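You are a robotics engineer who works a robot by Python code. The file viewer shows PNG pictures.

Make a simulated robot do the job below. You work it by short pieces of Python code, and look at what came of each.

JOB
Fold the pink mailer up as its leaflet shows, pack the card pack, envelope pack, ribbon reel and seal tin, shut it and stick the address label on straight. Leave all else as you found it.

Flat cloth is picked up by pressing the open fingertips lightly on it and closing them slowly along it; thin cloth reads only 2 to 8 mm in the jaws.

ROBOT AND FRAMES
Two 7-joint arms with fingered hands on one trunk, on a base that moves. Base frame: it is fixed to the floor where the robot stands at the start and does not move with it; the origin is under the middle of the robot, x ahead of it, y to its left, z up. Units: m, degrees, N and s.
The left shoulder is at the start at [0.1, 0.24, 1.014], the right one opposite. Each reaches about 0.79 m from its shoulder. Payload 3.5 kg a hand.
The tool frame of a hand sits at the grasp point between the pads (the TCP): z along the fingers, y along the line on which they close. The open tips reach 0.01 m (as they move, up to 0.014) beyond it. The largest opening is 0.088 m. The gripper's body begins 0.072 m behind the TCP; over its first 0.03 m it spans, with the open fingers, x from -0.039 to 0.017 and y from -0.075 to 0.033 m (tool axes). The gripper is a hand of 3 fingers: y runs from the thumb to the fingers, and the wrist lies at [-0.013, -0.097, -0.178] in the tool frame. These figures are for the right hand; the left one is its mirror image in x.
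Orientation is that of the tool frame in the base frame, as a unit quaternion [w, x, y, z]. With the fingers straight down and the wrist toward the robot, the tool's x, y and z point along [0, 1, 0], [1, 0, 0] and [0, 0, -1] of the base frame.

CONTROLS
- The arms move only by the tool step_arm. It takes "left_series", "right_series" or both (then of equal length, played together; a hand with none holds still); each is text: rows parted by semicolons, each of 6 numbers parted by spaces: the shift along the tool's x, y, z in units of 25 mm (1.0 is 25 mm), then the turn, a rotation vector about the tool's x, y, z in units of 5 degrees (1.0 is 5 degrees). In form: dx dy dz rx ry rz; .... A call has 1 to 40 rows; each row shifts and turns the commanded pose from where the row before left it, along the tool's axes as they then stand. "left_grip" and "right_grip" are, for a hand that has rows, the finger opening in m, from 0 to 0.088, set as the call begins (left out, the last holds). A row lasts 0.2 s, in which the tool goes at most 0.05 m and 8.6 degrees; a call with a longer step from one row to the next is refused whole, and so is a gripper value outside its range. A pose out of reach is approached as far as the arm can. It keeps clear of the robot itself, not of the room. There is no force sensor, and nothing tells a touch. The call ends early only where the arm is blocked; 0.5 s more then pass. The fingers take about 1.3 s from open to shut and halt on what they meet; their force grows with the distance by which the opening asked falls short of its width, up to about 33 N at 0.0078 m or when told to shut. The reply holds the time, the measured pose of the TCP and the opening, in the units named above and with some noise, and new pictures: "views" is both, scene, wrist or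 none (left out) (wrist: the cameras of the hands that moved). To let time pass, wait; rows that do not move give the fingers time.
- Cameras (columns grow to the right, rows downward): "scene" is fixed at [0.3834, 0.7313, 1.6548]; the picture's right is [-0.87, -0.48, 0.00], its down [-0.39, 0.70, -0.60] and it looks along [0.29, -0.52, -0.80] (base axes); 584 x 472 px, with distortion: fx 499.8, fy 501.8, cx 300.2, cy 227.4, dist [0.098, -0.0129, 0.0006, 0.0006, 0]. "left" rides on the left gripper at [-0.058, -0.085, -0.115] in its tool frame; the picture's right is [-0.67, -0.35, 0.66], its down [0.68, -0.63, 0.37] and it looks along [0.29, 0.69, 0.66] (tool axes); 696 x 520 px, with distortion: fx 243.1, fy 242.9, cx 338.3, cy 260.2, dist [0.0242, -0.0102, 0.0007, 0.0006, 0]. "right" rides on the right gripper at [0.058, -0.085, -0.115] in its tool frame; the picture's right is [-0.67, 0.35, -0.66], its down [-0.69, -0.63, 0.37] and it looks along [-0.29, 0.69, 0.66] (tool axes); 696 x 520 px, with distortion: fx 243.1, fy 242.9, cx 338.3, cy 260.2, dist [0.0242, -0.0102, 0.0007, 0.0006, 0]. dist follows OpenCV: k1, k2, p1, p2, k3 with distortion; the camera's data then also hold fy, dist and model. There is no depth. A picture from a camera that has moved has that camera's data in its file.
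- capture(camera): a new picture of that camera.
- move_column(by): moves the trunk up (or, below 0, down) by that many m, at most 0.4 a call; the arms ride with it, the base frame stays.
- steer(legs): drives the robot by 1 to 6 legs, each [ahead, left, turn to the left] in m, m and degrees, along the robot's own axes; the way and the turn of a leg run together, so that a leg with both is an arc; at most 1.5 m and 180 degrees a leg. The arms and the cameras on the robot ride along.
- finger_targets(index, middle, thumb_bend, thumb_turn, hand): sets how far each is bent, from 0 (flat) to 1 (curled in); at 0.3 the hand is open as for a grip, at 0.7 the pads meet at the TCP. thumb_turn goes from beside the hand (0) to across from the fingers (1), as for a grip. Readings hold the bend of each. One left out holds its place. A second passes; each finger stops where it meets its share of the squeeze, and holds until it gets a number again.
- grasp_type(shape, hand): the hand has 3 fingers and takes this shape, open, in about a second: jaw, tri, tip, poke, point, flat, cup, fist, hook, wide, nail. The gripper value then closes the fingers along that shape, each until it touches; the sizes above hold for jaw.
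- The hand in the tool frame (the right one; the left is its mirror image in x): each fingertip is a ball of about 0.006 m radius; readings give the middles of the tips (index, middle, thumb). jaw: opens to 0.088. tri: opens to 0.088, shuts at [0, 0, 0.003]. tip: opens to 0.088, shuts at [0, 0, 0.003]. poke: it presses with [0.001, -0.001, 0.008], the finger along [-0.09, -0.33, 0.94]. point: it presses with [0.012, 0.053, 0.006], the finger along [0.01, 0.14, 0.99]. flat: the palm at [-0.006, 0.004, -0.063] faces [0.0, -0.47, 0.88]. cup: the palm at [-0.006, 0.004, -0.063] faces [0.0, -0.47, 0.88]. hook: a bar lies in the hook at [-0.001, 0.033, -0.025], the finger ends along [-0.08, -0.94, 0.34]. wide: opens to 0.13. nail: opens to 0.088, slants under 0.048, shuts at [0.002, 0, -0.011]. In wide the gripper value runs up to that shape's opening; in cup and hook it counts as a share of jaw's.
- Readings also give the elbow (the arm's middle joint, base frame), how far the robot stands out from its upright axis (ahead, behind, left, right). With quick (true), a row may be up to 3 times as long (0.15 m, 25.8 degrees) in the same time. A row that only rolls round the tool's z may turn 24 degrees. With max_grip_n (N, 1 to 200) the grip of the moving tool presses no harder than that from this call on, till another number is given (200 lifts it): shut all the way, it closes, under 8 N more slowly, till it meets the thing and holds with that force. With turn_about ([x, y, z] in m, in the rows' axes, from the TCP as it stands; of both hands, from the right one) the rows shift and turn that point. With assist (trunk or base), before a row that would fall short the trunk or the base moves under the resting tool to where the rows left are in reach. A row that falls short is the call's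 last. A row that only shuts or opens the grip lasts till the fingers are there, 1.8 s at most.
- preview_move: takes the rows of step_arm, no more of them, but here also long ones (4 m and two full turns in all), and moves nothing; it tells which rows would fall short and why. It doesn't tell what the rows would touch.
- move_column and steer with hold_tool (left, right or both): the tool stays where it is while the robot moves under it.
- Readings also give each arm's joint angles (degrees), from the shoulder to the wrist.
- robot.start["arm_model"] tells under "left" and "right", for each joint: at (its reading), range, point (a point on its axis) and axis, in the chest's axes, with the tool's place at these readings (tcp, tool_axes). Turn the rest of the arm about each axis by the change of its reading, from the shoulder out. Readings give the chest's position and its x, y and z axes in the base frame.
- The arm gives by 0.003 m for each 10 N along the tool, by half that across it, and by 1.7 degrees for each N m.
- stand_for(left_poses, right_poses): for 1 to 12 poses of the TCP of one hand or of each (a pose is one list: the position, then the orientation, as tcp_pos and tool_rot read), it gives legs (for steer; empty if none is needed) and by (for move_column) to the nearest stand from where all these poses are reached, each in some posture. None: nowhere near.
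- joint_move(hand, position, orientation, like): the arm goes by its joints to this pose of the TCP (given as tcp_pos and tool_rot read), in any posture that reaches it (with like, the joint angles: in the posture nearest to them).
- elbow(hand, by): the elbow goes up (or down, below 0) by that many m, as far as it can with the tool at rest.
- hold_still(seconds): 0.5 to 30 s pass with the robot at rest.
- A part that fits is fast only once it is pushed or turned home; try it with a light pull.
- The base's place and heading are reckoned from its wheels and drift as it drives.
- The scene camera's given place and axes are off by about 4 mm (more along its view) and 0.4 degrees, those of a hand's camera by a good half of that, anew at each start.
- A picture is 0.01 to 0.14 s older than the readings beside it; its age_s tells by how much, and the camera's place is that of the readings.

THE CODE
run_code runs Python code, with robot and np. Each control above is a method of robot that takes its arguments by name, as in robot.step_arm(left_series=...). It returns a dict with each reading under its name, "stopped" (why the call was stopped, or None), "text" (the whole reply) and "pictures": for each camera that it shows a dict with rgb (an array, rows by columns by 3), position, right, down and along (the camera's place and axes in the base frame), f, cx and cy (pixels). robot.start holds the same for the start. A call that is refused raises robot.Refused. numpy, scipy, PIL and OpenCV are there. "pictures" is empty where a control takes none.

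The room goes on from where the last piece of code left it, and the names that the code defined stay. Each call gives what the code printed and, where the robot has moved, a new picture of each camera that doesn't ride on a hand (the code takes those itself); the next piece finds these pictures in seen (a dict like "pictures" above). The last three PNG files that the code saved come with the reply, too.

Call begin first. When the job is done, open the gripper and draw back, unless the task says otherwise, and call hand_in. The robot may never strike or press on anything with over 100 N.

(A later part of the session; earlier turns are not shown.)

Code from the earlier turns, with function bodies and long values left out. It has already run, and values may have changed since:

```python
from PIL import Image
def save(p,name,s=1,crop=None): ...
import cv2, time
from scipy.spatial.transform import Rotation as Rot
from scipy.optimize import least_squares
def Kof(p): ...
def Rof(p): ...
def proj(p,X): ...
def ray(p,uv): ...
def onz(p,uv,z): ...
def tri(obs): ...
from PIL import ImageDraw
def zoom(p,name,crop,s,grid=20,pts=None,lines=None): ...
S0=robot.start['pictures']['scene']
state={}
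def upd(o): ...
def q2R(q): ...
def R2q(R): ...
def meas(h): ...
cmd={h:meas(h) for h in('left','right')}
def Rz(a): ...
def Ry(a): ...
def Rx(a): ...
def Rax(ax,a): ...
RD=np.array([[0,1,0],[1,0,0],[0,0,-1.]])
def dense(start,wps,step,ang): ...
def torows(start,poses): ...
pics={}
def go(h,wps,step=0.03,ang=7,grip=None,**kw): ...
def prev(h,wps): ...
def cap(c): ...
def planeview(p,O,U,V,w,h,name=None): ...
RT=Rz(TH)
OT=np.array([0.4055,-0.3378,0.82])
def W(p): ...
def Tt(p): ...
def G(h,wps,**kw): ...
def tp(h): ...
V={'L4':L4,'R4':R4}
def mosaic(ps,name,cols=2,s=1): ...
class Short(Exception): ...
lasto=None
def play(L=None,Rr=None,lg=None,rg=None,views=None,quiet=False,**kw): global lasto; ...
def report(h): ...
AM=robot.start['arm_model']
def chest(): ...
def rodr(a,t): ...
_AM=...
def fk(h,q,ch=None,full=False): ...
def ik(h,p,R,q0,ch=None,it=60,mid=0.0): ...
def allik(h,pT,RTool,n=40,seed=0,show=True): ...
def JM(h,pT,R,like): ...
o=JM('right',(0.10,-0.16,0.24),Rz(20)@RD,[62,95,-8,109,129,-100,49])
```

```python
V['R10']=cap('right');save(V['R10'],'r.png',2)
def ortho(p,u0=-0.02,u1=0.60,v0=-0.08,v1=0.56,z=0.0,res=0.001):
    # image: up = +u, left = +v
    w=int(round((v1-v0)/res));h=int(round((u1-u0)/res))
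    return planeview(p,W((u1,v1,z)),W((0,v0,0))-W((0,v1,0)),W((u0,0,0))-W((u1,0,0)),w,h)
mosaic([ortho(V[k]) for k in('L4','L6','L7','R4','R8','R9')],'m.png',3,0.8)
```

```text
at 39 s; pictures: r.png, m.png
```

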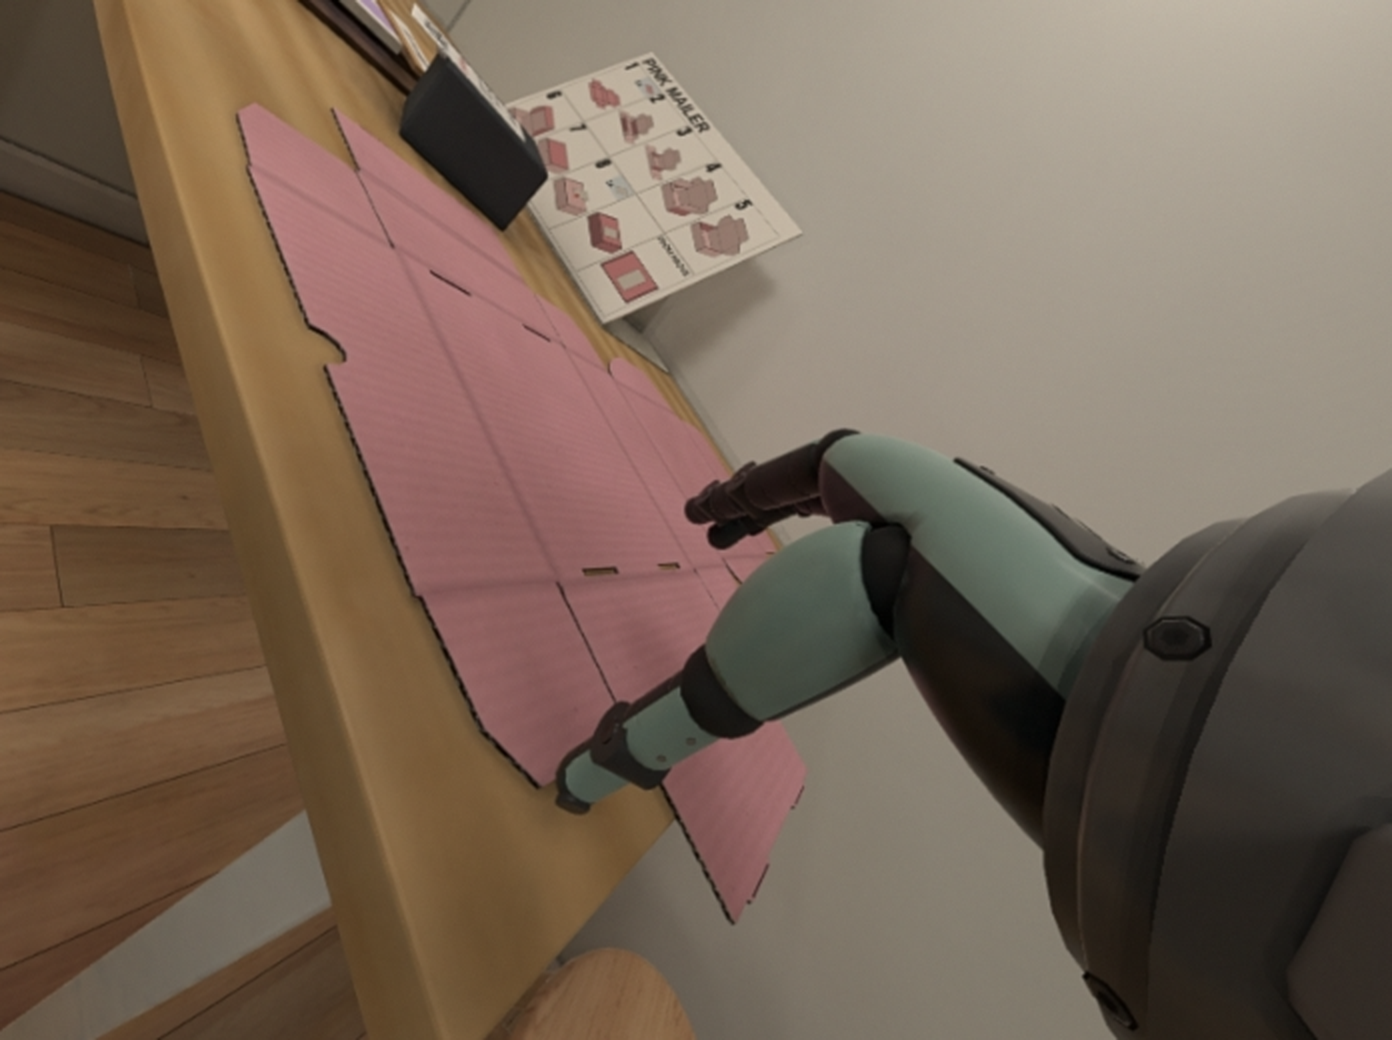

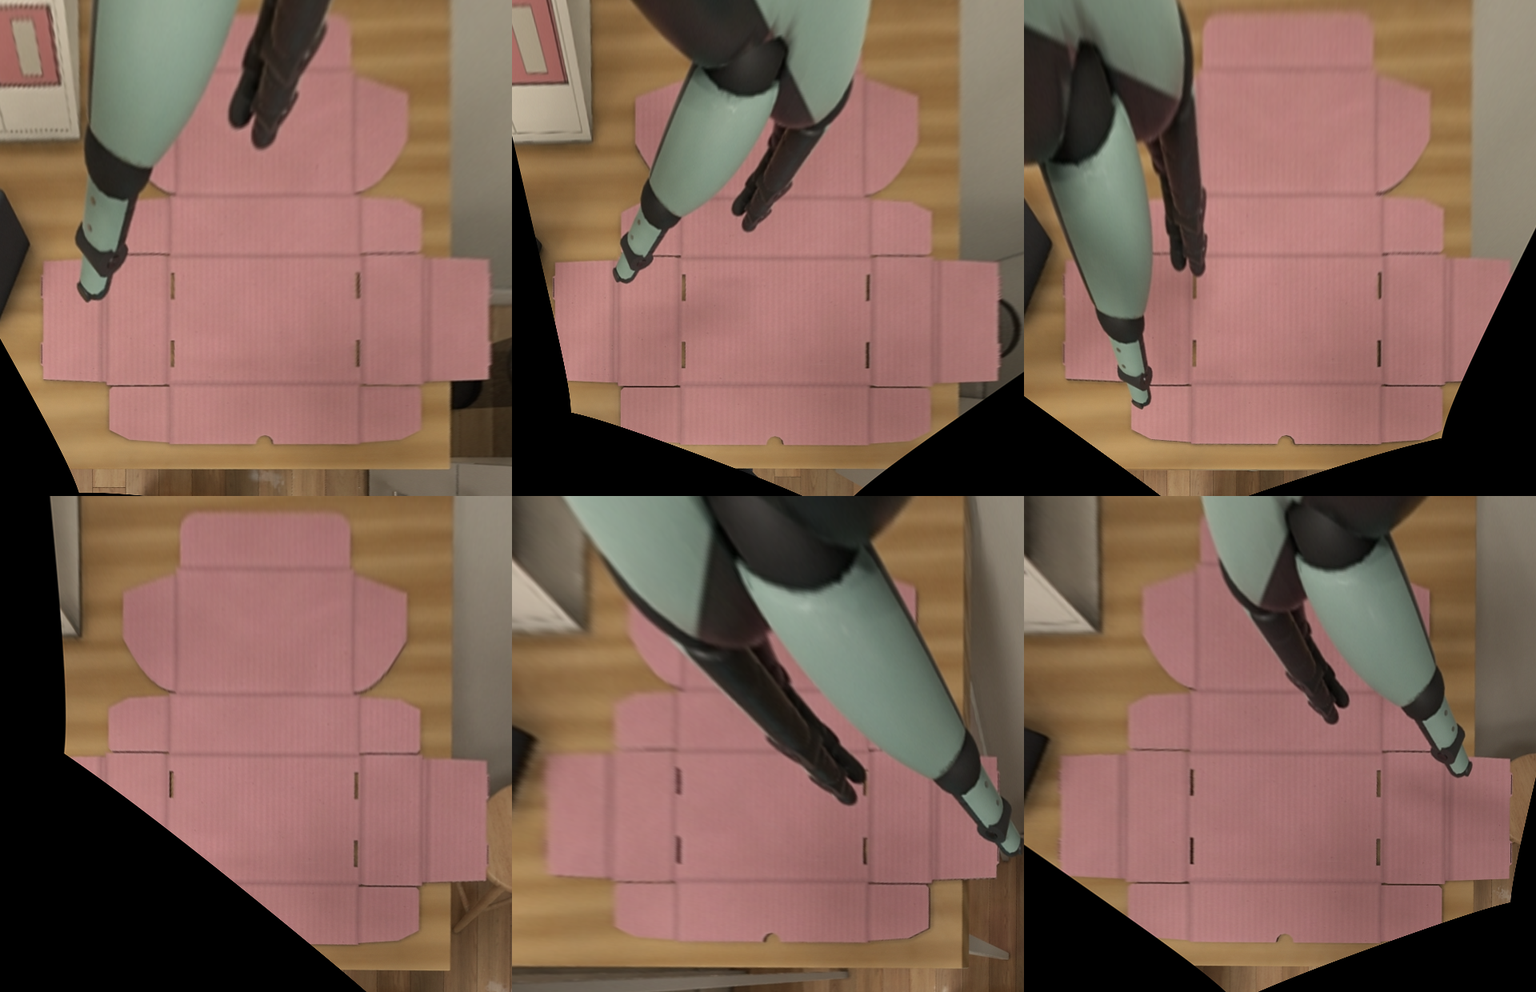

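```python
V['S0']=S0
fp=[(173,286),(173,353),(359,286),(359,353),(171,254),(171,385),(361,254),(361,385),(109,384),(421,384),(109,256),(423,255),(43,379),(489,379),(489,260),(43,260),(264,440),(115,434),(415,434),(414,203),(407,93),(356,194),(353,70),(345,20),(450,469),(124,93),(176,194),(177,70),(185,20),(116,203),(171,443),(361,443)]
FP=np.array([(0.60-y/800,0.56-x/800,0.002) for x,y in fp])
def handmask(side):
    m=np.zeros((520,696),'u1')
    poly=np.array([(0,225),(130,268),(200,222),(268,208),(345,250),(330,285),(305,285),(345,330),(408,380),(400,410),(335,385),(240,335),(185,420),(140,520),(0,520)])
    if side=='R': poly=np.c_[680-poly[:,0],poly[:,1]]; poly[poly[:,0]>=679,0]=696
    cv2.fillPoly(m,[poly.astype('i4')],1); return m
HM={s:handmask(s) for s in'LR'};HM['S']=np.zeros((472,584),'u1')
CAL={k:np.zeros(6) for k in'LRS'}
def corr(p,side,c=None):
    c=CAL[side] if c is None else c
    R=Rot.from_matrix(Rof(p)).as_matrix(); R2=Rot.from_rotvec(c[:3]).as_matrix()@R
    q=dict(p);q['position']=p['position']+c[3:]@R;q['right'],q['down'],q['along']=R2;return q
def patch(p,X,r):
    return planeview(p,W(X+np.array([r,r,0])),W((0,-2*r,0))-OT,W((-2*r,0,0))-OT,int(round(r*4000)),int(round(r*4000)))
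def vis(k,X,r=0.016):
    p=corr(V[k],k[0]);C=[X+np.array([a,b,0]) for a in(-r,0,r) for b in(-r,0,r)];uv=proj(p,W(C));m=HM[k[0]]
    if ((W(C)-p['position'])@p['along']).min()<0.03: return 0
    if uv.min()<1 or uv[:,0].max()>m.shape[1]-2 or uv[:,1].max()>m.shape[0]-2: return 0
    if m[uv[:,1].astype(int),uv[:,0].astype(int)].any(): return 0
    return np.linalg.svd(np.array([uv[7]-uv[1],uv[5]-uv[3]]))[1][1]
def feat(im):
    lab=cv2.cvtColor(im,cv2.COLOR_RGB2LAB).astype('f4'); lab[...,1:]*=1.5
    return cv2.GaussianBlur(lab,(0,0),1.5)
def match_all():
    ob=[]
    for j,X in enumerate(FP):
        sc={k:vis(k,X) for k in V}; ks=[k for k in V if sc[k]>7]
        if len(ks)<3: continue
        ref=max(ks,key=lambda k:sc[k]);T=feat(patch(corr(V[ref],ref[0]),X,0.016))
        for k in ks:
            p=corr(V[k],k[0]);I=feat(patch(p,X,0.032));m=cv2.matchTemplate(I,T,cv2.TM_CCOEFF_NORMED)
            _,mx,_,(x,y)=cv2.minMaxLoc(m)
            if mx<0.75 or not(0<x<m.shape[1]-1 and 0<y<m.shape[0]-1): continue
            dx=0.5*(m[y,x-1]-m[y,x+1])/(m[y,x-1]-2*m[y,x]+m[y,x+1]);dy=0.5*(m[y-1,x]-m[y+1,x])/(m[y-1,x]-2*m[y,x]+m[y+1,x])
            Y=X+np.array([-(y+dy-32)*0.0005,-(x+dx-32)*0.0005,0]); ob.append((k,j,proj(p,W(Y))[0]))
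    return ob
def BA(ob):
    ks=list(V);n=len(FP)
    def res(x,ret=False):
        c={s:x[6*i:6*i+6] for i,s in enumerate('LRS')};P=x[18:18+3*n].reshape(-1,3);e=x[18+3*n:].reshape(-1,6);r=[]
        for i,k in enumerate(ks):
            o=[a for a in ob if a[0]==k]
            if not o: continue
            p=corr(V[k],k[0],c[k[0]]+e[i]); r.append((proj(p,W(P[[a[1] for a in o]]))-np.array([a[2] for a in o])).ravel()/0.5)
        if ret: return np.concatenate(r)*0.5
        for s in'LR': r+= [c[s][:3]/0.005,c[s][3:]/0.003]
        r+=[c['S'][:3]/0.01,c['S'][3:]/0.01,(e[:,:3]/0.0015).ravel(),(e[:,3:]/0.0004).ravel(),((P-FP)/0.03).ravel()]
        return np.concatenate(r)
    x0=np.r_[CAL['L'],CAL['R'],CAL['S'],FP.ravel(),np.zeros(6*len(ks))]
    s=least_squares(res,x0,loss='soft_l1',f_scale=1.5,x_scale=0.002,max_nfev=30)
    print('rms',np.sqrt(np.mean(res(s.x,True)**2)),'n',len(ob)); return s.x
for it in range(2):
    ob=match_all();x=BA(ob)
    for i,s in enumerate('LRS'): CAL[s]=x[6*i:6*i+6]
    FP=x[18:18+3*len(FP)].reshape(-1,3)
for s in CAL: print(s,np.degrees(CAL[s][:3]),CAL[s][3:]*1000)
for j,X in enumerate(FP): print(j,fp[j],np.round(X*1000,1),sum(a[1]==j for a in ob))
```

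```text
rms 0.2397922367674757 n 218
rms 0.25421077795651914 n 217
L [ 0.0457 -0.1261 -0.1308] [ 1.2116  0.1829 -3.4145]
R [-0.0468  0.1115  0.1243] [-1.8015 -0.6864  0.8475]
S [-0.3726  0.1877 -0.137 ] [-1.2315  0.5196  7.6584]
0 (173, 286) [240.  344.    1.8] 9
1 (173, 353) [155.6 343.9   1.7] 11
2 (359, 286) [238.8 111.5   2.1] 11
3 (359, 353) [155.9 111.1   1.9] 12
4 (171, 254) [281.5 346.4   1.2] 8
5 (171, 385) [115.9 345.9   1.1] 11
6 (361, 254) [278.9 109.4   1.4] 10
7 (361, 385) [116.3 108.6   1.4] 12
8 (109, 384) [117.1 425.1   0.9] 9
9 (421, 384) [117.8  33.7   1.2] 10
10 (109, 256) [280.5 428.1   0.9] 6
11 (423, 255) [283.2  34.1   1.8] 8
12 (43, 379) [125.2 508.    0.6] 5
13 (489, 379) [124.  -49.9   2.1] 4
14 (489, 260) [272.  -49.8   2.2] 1
15 (43, 260) [275.8 505.9   1.2] 7
16 (264, 440) [ 45.4 229.    1.5] 10
17 (115, 434) [ 52.9 416.9   1.3] 8
18 (415, 434) [58.6 42.4  1.7] 7
19 (414, 203) [347.8  43.3   1.3] 6
20 (407, 93) [483.   54.9   2.1] 4
21 (356, 194) [359.3 118.6   1.1] 6
22 (353, 70) [512.5 118.8   2. ] 0
23 (345, 20) [575.  128.8   2. ] 0
24 (450, 469) [14.3 -1.2 -1.3] 6
25 (124, 93) [483.5 405.3   2.1] 5
26 (176, 194) [358.3 344.3   0.8] 7
27 (177, 70) [512.5 338.8   2. ] 0
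28 (185, 20) [575.  328.8   2. ] 0
29 (116, 203) [346.5 419.9   1.6] 6
30 (171, 443) [ 41.7 346.    0.9] 8
31 (361, 443) [ 43.6 111.2   1.3] 10
at 39 s; pictures: none, as the robot has not moved
```

```python
def cap(c):
    o=robot.capture(camera=c); pics[c]=o['pictures'][c]; return corr(pics[c],c[0].upper())
def orthoZ(im,name,u0,u1,v0,v1,res,g=0.02):
    im=Image.fromarray(im);d=ImageDraw.Draw(im)
    for v in np.arange(np.ceil(v0/g)*g,v1,g):
        x=(v1-v)/res;d.text((x-8,2),'%d'%round(v*1000),fill=(255,255,0))
        for u in np.arange(np.ceil(u0/g)*g,u1,g):
            y=(u1-u)/res;d.line([(x-2,y),(x+2,y)],fill=(0,255,255));d.line([(x,y-2),(x,y+2)],fill=(0,255,255))
    for u in np.arange(np.ceil(u0/g)*g,u1,g): d.text((2,(u1-u)/res-5),'%d'%round(u*1000),fill=(255,255,0))
    im.save(name)
acc=0;ws=0
box=(-0.0,0.60,-0.08,0.54)
for k in V:
    if k=='S0':continue
    p=corr(V[k],k[0]);im=ortho(p,*box,z=0.0015,res=0.0004).astype('f4')
    q=dict(p);q['rgb']=np.repeat((255*(1-HM[k[0]]))[...,None],3,2).astype('u1');m=ortho(q,*box,z=0.0015,res=0.0004)[...,0]>250
    uu,vv=np.meshgrid(np.linspace(box[1],box[0],im.shape[0]),np.linspace(box[3],box[2],im.shape[1]),indexing='ij');c=Tt(p['position'])
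    d2=(uu-c[0])**2+(vv-c[1])**2+c[2]**2;w=m*(c[2]/d2**1.5)**3
    acc=acc+im*w[...,None];ws=ws+w
M=(acc/np.maximum(ws,1e-9)[...,None]).astype('u1');orthoZ(M,'m.png',*box,0.0004)
```

```text
at 39 s; pictures: m.png
```

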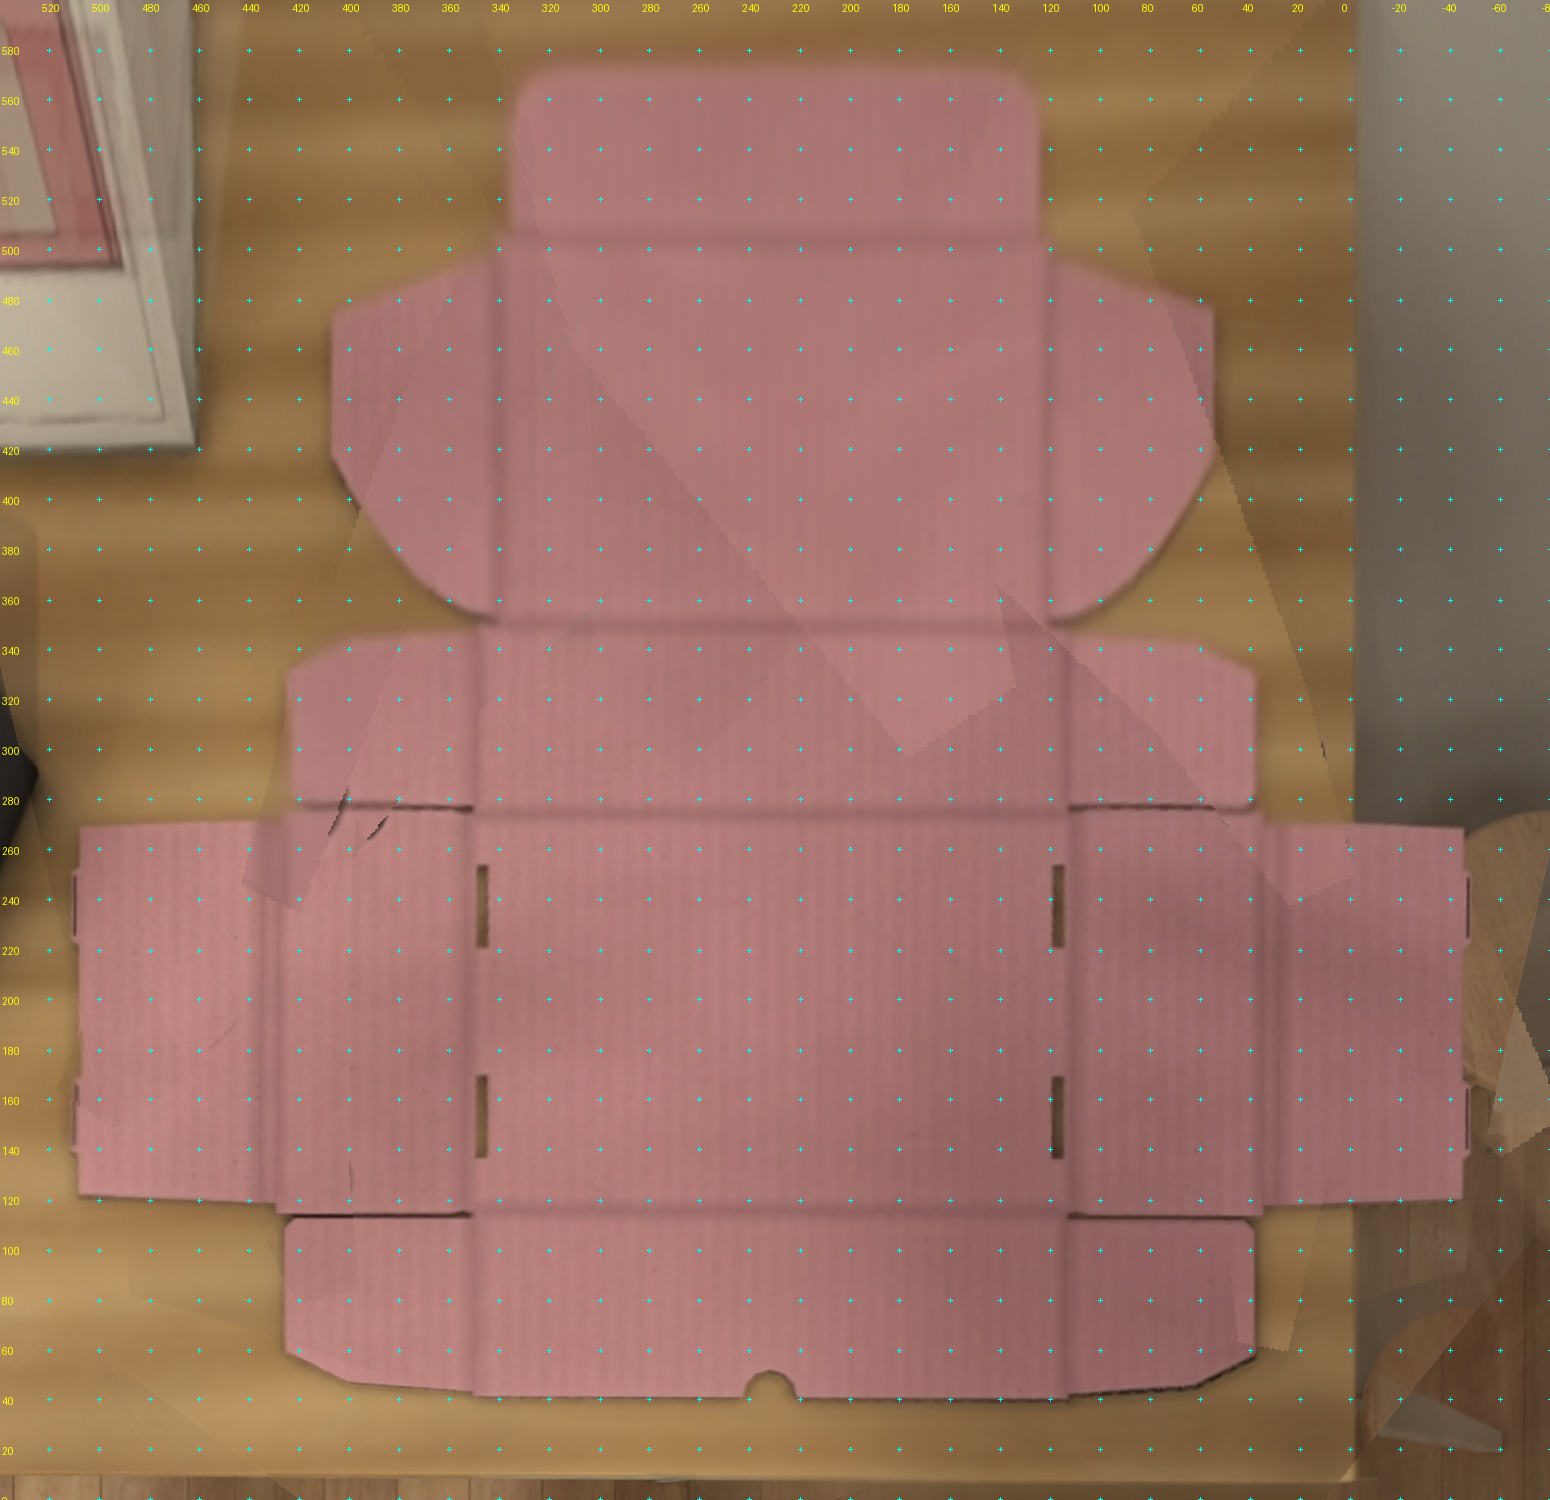

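```python
G('right',[((0.10,0.02,0.12),Rz(30)@RD)])
def sync():
    for h in cmd: cmd[h]=meas(h)
o=upd(robot.move_column(by=0.18));sync();print(o['text'])
for h in cmd: print(h,tp(h)[0],'shoulder',Tt(fk(h,state[h+'_joint angles'],full=True)[2][1]))
```

```text
right T [0.1055 0.0203 0.1204] err mm [5.5 0.3 0.4] rot err [0.2 0.3 0.2] w 0.0879 q [  76   61  -27  123  107 -111   74]
clock: 43.2
left_tcp_pos: [0.6049, 0.1315, 1.2175]
left_tool_rot: [-0.001, 0.872, 0.49, 0.001]
left_width: 0.0876
left_shape: jaw
left_bend: [0.3, 0.3, 0.3, 0.97]
left_fingertips: [[-0.0057, 0.0494, 0.0022], [0.0092, 0.0497, 0.0027], [0.0, -0.0505, 0.0013]]
left_joint angles: [69.7, 83.7, -34.8, 97.1, 120.1, -94.3, 41.2]
left_elbow: [0.3233, 0.3537, 1.2748]
right_tcp_pos: [0.5136, -0.3386, 1.1197]
right_tool_rot: [-0.001, 0.585, 0.811, -0.001]
right_width: 0.0879
right_shape: jaw
right_bend: [0.3, 0.3, 0.3, 0.97]
right_fingertips: [[0.0046, 0.049, 0.0017], [-0.0097, 0.0496, 0.0031], [-0.0001, -0.05, 0.0011]]
right_joint angles: [76.4, 61.8, -52.2, 108.0, 98.7, -84.4, 57.6]
right_elbow: [0.2221, -0.5793, 1.2341]
trunk travel left (down, up): [-0.294, 0.161]
robot x, y, heading: [0.0358, -0.0971, -11.8]
stands out: [0.58, 0.263, 0.569, 0.501]
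chest position: [0.0309, -0.0955, 1.2167]
chest axes: [[0.9762, -0.2039, -0.0739], [0.2044, 0.9789, -0.0006], [0.0724, -0.0145, 0.9973]]
left [0.101  0.4998 0.3975] shoulder [-0.3593  0.3971  0.4056]
right [0.1061 0.021  0.2997] shoulder [-0.36   -0.0754  0.4075]
at 43 s; pictures: scene
```

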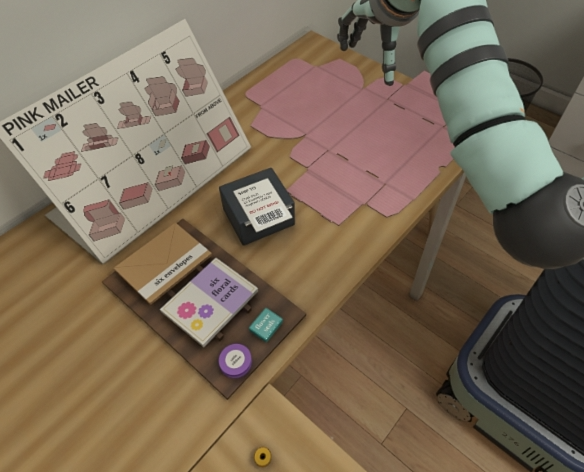

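```python
G('left',[((0.12,0.42,0.22),Rz(-75)@Ry(-35)@RD)])
G('right',[((0.10,0.20,0.17),RD)])
HV={}
def shape(h,s):
    o=upd(robot.grasp_type(shape=s,hand=h)); print(s,state[h+'_bend'],state[h+'_fingertips']); return o
def grip(h,w,n=1,**kw): return play(**{('L' if h=='left' else 'Rr'):[cmd[h]]*n,('lg' if h=='left' else 'rg'):w},**kw)
def toolview(p,h,xt=0.0):
    P,R=meas(h)
    im=planeview(p,P+R@np.array([xt,-0.16,-0.22]),R@np.array([0,0.28,0]),R@np.array([0,0,0.26]),560,520).copy()
    for y in np.arange(-0.16,0.121,0.02):
        for z in np.arange(-0.22,0.041,0.02):
            cv2.circle(im,(int((y+0.16)*2000),int((z+0.22)*2000)),2 if abs(y)+abs(z)<1e-6 else 1,(255,0,0) if min(abs(y),abs(z))<1e-6 else (0,255,255),-1)
    return im
ims=[]
p=cap('left');save(p,'l.png',1.5);ims.append(toolview(p,'right'))
grip('right',0.0);print(state['right_bend'],state['right_fingertips']);ims.append(toolview(cap('left'),'right'))
for s in('point','poke','flat','nail'):
    shape('right',s);ims.append(toolview(cap('left'),'right'))
mosaic(ims,'m.png',3)
```

```text
left T [0.119  0.4181 0.2228] err mm [-1.  -1.9  2.8] rot err [-0.1 -0.  -0. ] w 0.0876 q [ 37  52 -12  77 146 -87 -44]
right T [0.0996 0.1972 0.1709] err mm [-0.4 -2.8  0.9] rot err [-0.2 -0.  -0. ] w 0.0879 q [  82   25  -73   94   76 -103  118]
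right T [0.0999 0.1963 0.1719] err mm [-0.1 -3.7  1.9] rot err [-0.1 -0.1 -0. ] w 0.0 q [  82   25  -73   94   76 -102  118]
[0.72, 0.72, 0.77, 1.0] [[0.0047, -0.003, 0.0007], [-0.0089, -0.0005, 0.0017], [-0.0012, 0.005, -0.0013]]
point [0.27, 0.98, 0.99, 0.64] [[0.0118, 0.0549, -0.001], [-0.0085, -0.0059, -0.0459], [0.0153, 0.0287, -0.0238]]
poke [0.59, 0.91, 0.0, 0.08] [[-0.0005, 0.012, 0.0053], [-0.0082, -0.0036, -0.0367], [0.0281, 0.034, -0.0261]]
flat [0.03, 0.03, 0.34, 0.2] [[0.0071, 0.0773, -0.0162], [-0.0099, 0.0856, -0.0128], [0.0416, 0.0406, -0.0332]]
nail [0.29, 0.91, 0.32, 0.92] [[0.0004, 0.0515, 0.0006], [-0.0082, -0.0037, -0.0374], [0.0064, -0.0428, 0.0042]]
at 57 s; pictures: scene, l.png, m.png
```

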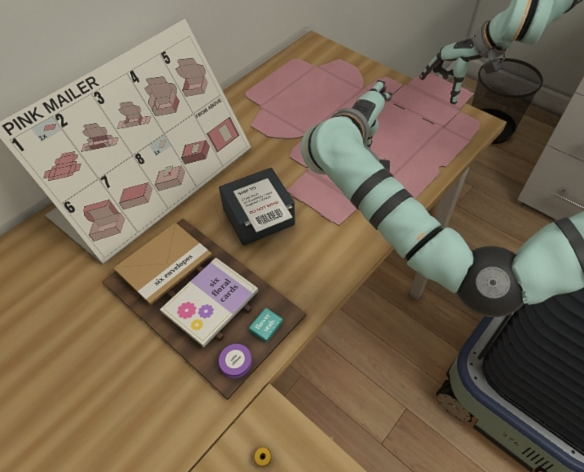

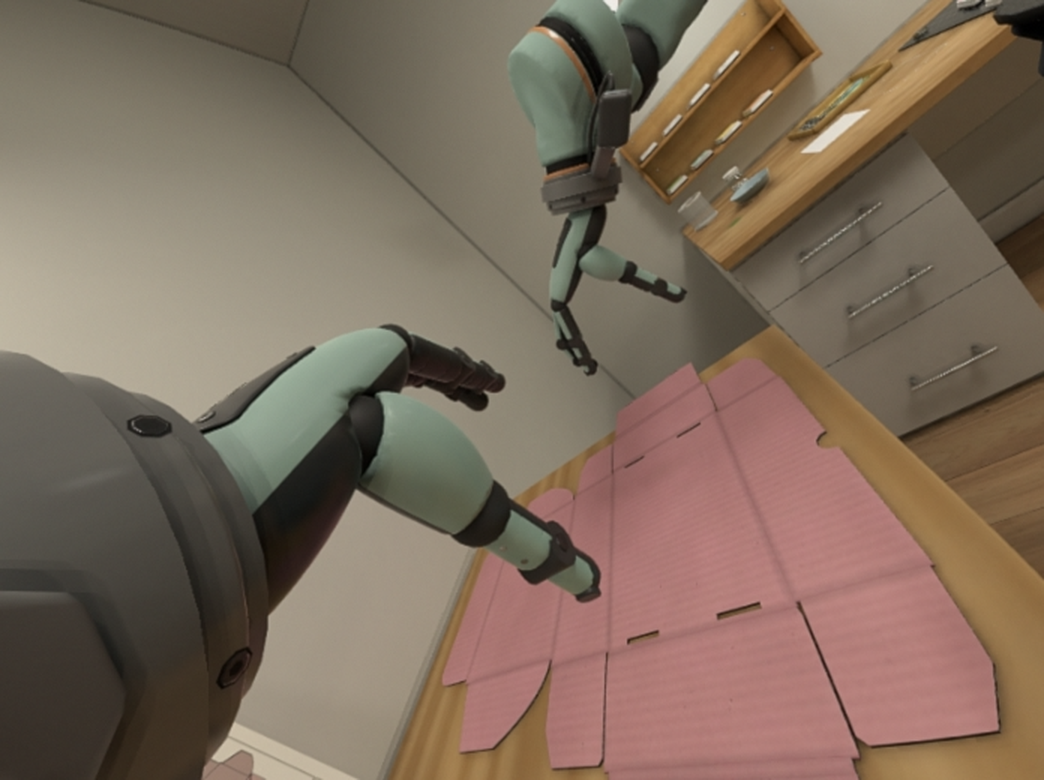

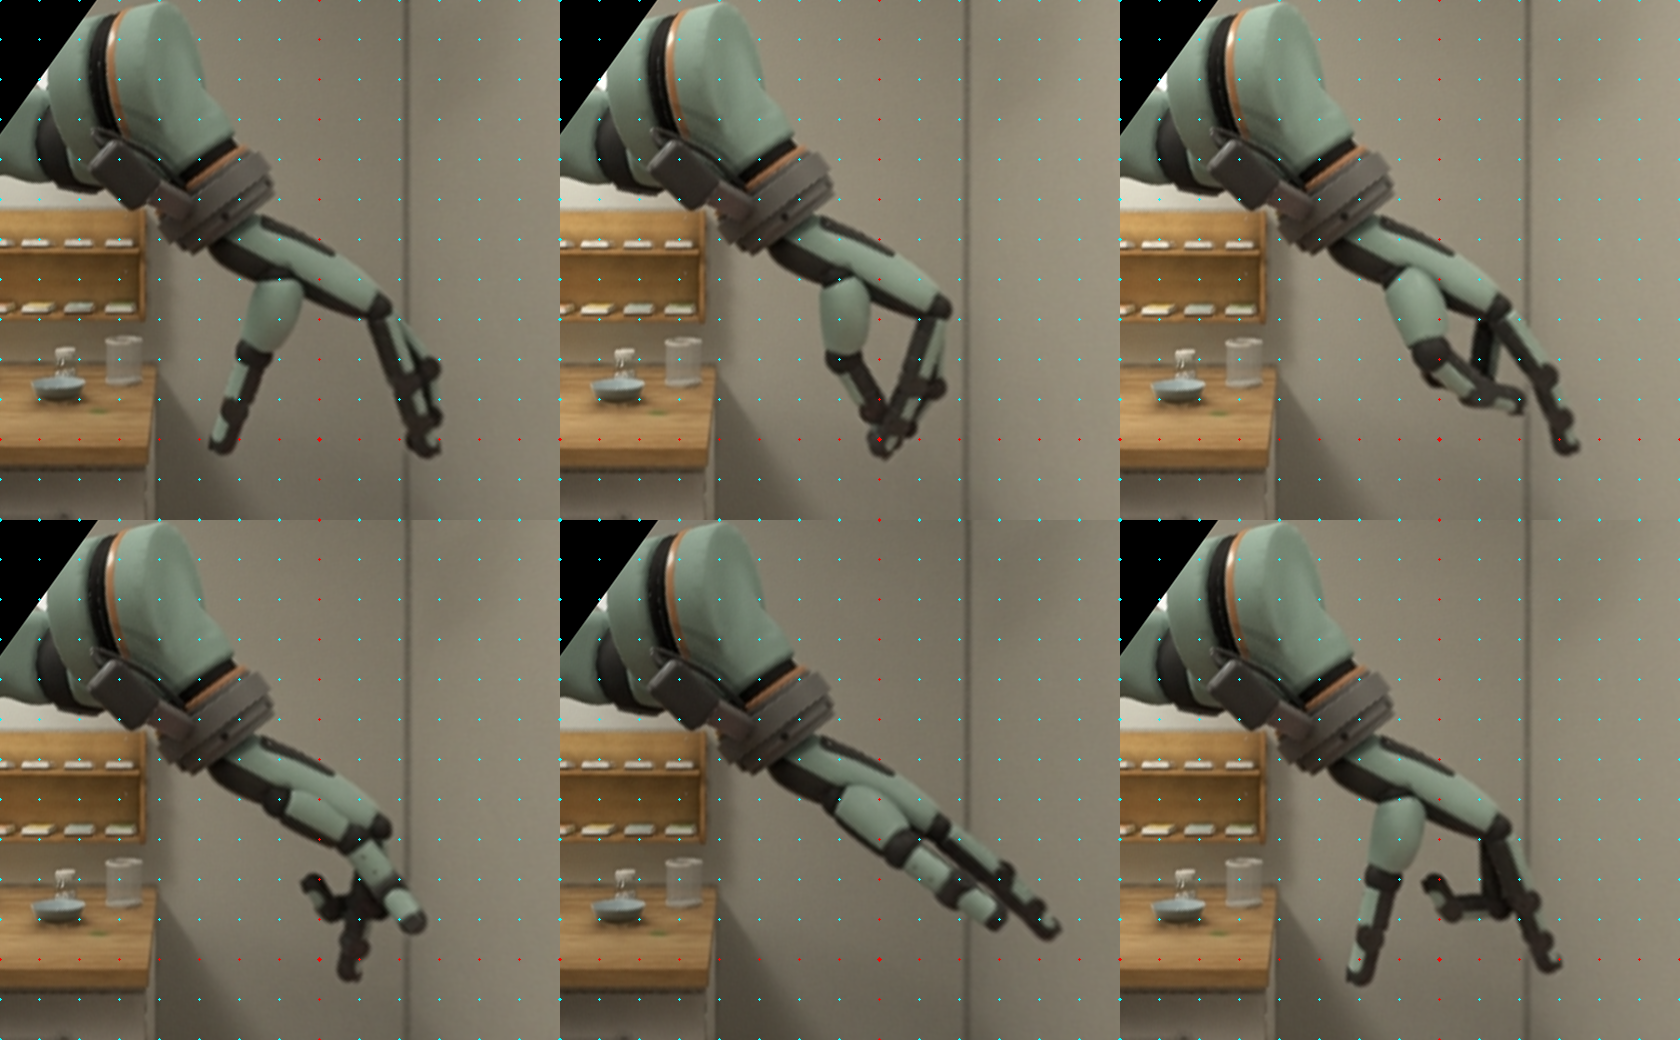

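```python
def tips(h):
    p,R=tp(h); return p+np.array(state[h+'_fingertips'])@R.T
def wait(s=0.5): return upd(robot.hold_still(seconds=s))
def fix(h,n=2,tol=0.0007):
    # free air only: bring the measured pose onto the wanted one
    want=cmd[h]
    for i in range(n):
        p,R=meas(h)
        if np.linalg.norm(p-want[0])<tol and np.linalg.norm(Rot.from_matrix(R@want[1].T).as_rotvec())<0.006: break
        cmd[h]=(p,R); go(h,[want,want],quiet=True)
    report(h)
shape('right','jaw')
G('right',[((0.10,-0.10,0.17),Rz(60)@RD)])
RH=Rz(-90)@RD
G('left',[((0.165,0.27,0.10),RH),((0.165,0.261,0.025),RH)])
wait();report('left');fix('left')
for z in(0.014,0.012,0.011,0.010,0.009,0.008):
    G('left',[((0.165,0.261,z),RH)],quiet=True);print(z,tp('left')[0],state['left_bend'],tips('left')[:,2],state['left_width'])
save(cap('right'),'r.png',2);save(cap('left'),'l.png',1.5)
```

```text
jaw [0.32, 0.33, 0.35, 0.97] [[0.0059, 0.0452, 0.0023], [-0.0083, 0.0462, 0.0042], [-0.0001, -0.0496, 0.0014]]
right T [ 0.0989 -0.1039  0.1737] err mm [-1.1 -3.9  3.7] rot err [ 0.1 -0.1  0.3] w 0.081 q [ 57  72 -54  95 121 -63 -17]
left T [0.1635 0.2584 0.0271] err mm [-1.5 -2.6  2.1] rot err [-0.   0.2  0. ] w 0.0876 q [ 60  21 -40  41 111 -85 -52]
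left T [0.1635 0.2584 0.0272] err mm [-1.5 -2.6  2.2] rot err [-0.   0.2  0. ] w 0.0876 q [ 60  21 -40  41 111 -85 -52]
left T [0.1659 0.2626 0.0257] err mm [0.9 1.6 0.7] rot err [-0.1 -0.6 -0.1] w 0.0876 q [ 60  21 -40  40 111 -84 -54]
0.014 [0.1631 0.2629 0.0133] [0.3, 0.3, 0.3, 0.97] [0.0111 0.0107 0.012 ] 0.0876
0.012 [0.1653 0.264  0.0117] [0.3, 0.3, 0.3, 0.97] [0.0096 0.0092 0.0102] 0.0875
0.011 [0.1654 0.2636 0.0114] [0.3, 0.3, 0.3, 0.97] [0.0094 0.009  0.0098] 0.0874
0.01 [0.1653 0.2636 0.0113] [0.3, 0.3, 0.3, 0.97] [0.0093 0.0089 0.0097] 0.0872
0.009 [0.1651 0.2641 0.0112] [0.3, 0.3, 0.3, 0.97] [0.0096 0.0092 0.0092] 0.0881
0.008 [0.1657 0.2639 0.0106] [0.3, 0.3, 0.3, 0.97] [0.0091 0.0087 0.0085] 0.0881
at 71 s; pictures: scene, r.png, l.png
```

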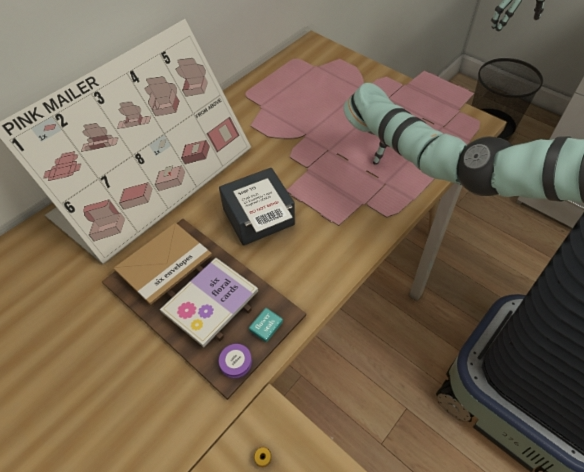

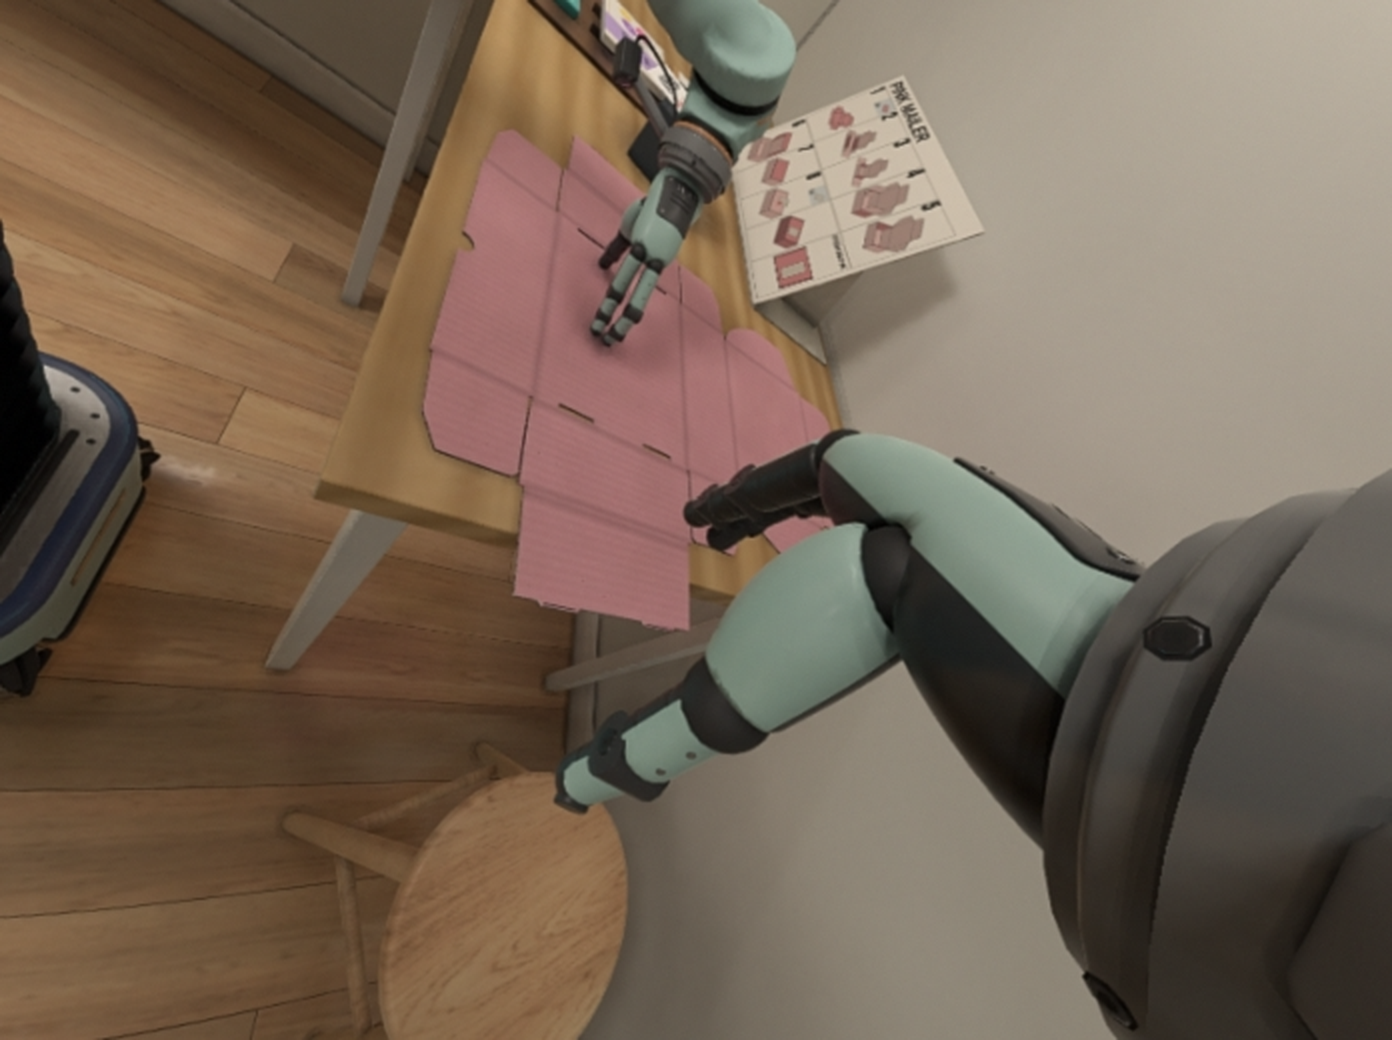

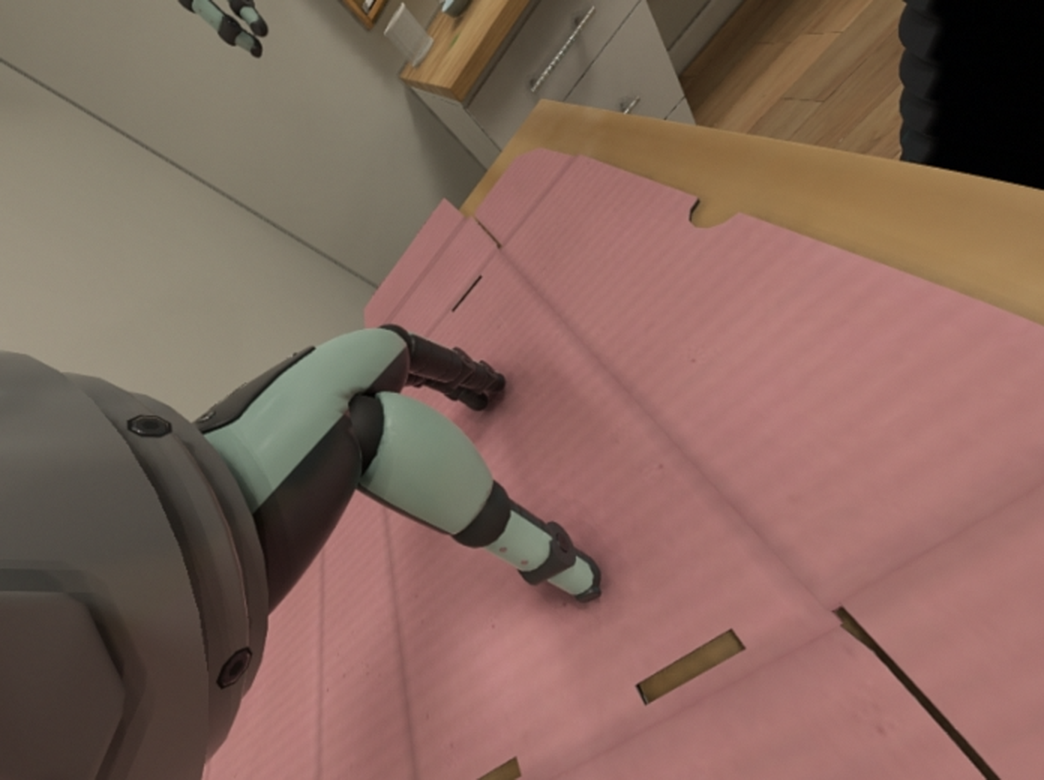

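```python
for f in(0.33,0.66,1.0):
    G('left',[((0.165-0.130*f,0.261-0.126*f,0.008),RH)],step=0.012);print(tips('left')[:,2],state['left_width'])
pr=cap('right');save(pr,'r.png',2);pl=cap('left');save(pl,'l.png',1.5)
```

```text
left T [0.1234 0.222  0.0124] err mm [1.3 2.6 4.4] rot err [-0.8 -0.8  0.3] w 0.0882 q [ 54  24 -45  57 106 -77 -44]
[0.0109 0.0098 0.0104] 0.0882
left T [0.0805 0.1813 0.0119] err mm [1.3 3.4 3.9] rot err [-0.3 -0.6  0.2] w 0.0881 q [ 50  24 -49  71  99 -73 -33]
[0.0099 0.0087 0.0103] 0.0881
left T [0.0335 0.1375 0.0111] err mm [-1.5  2.5  3.1] rot err [-0.3 -0.7  0.2] w 0.0879 q [ 48  22 -53  80  90 -70 -22]
[0.0091 0.0085 0.0096] 0.0879
at 79 s; pictures: scene, r.png, l.png
```

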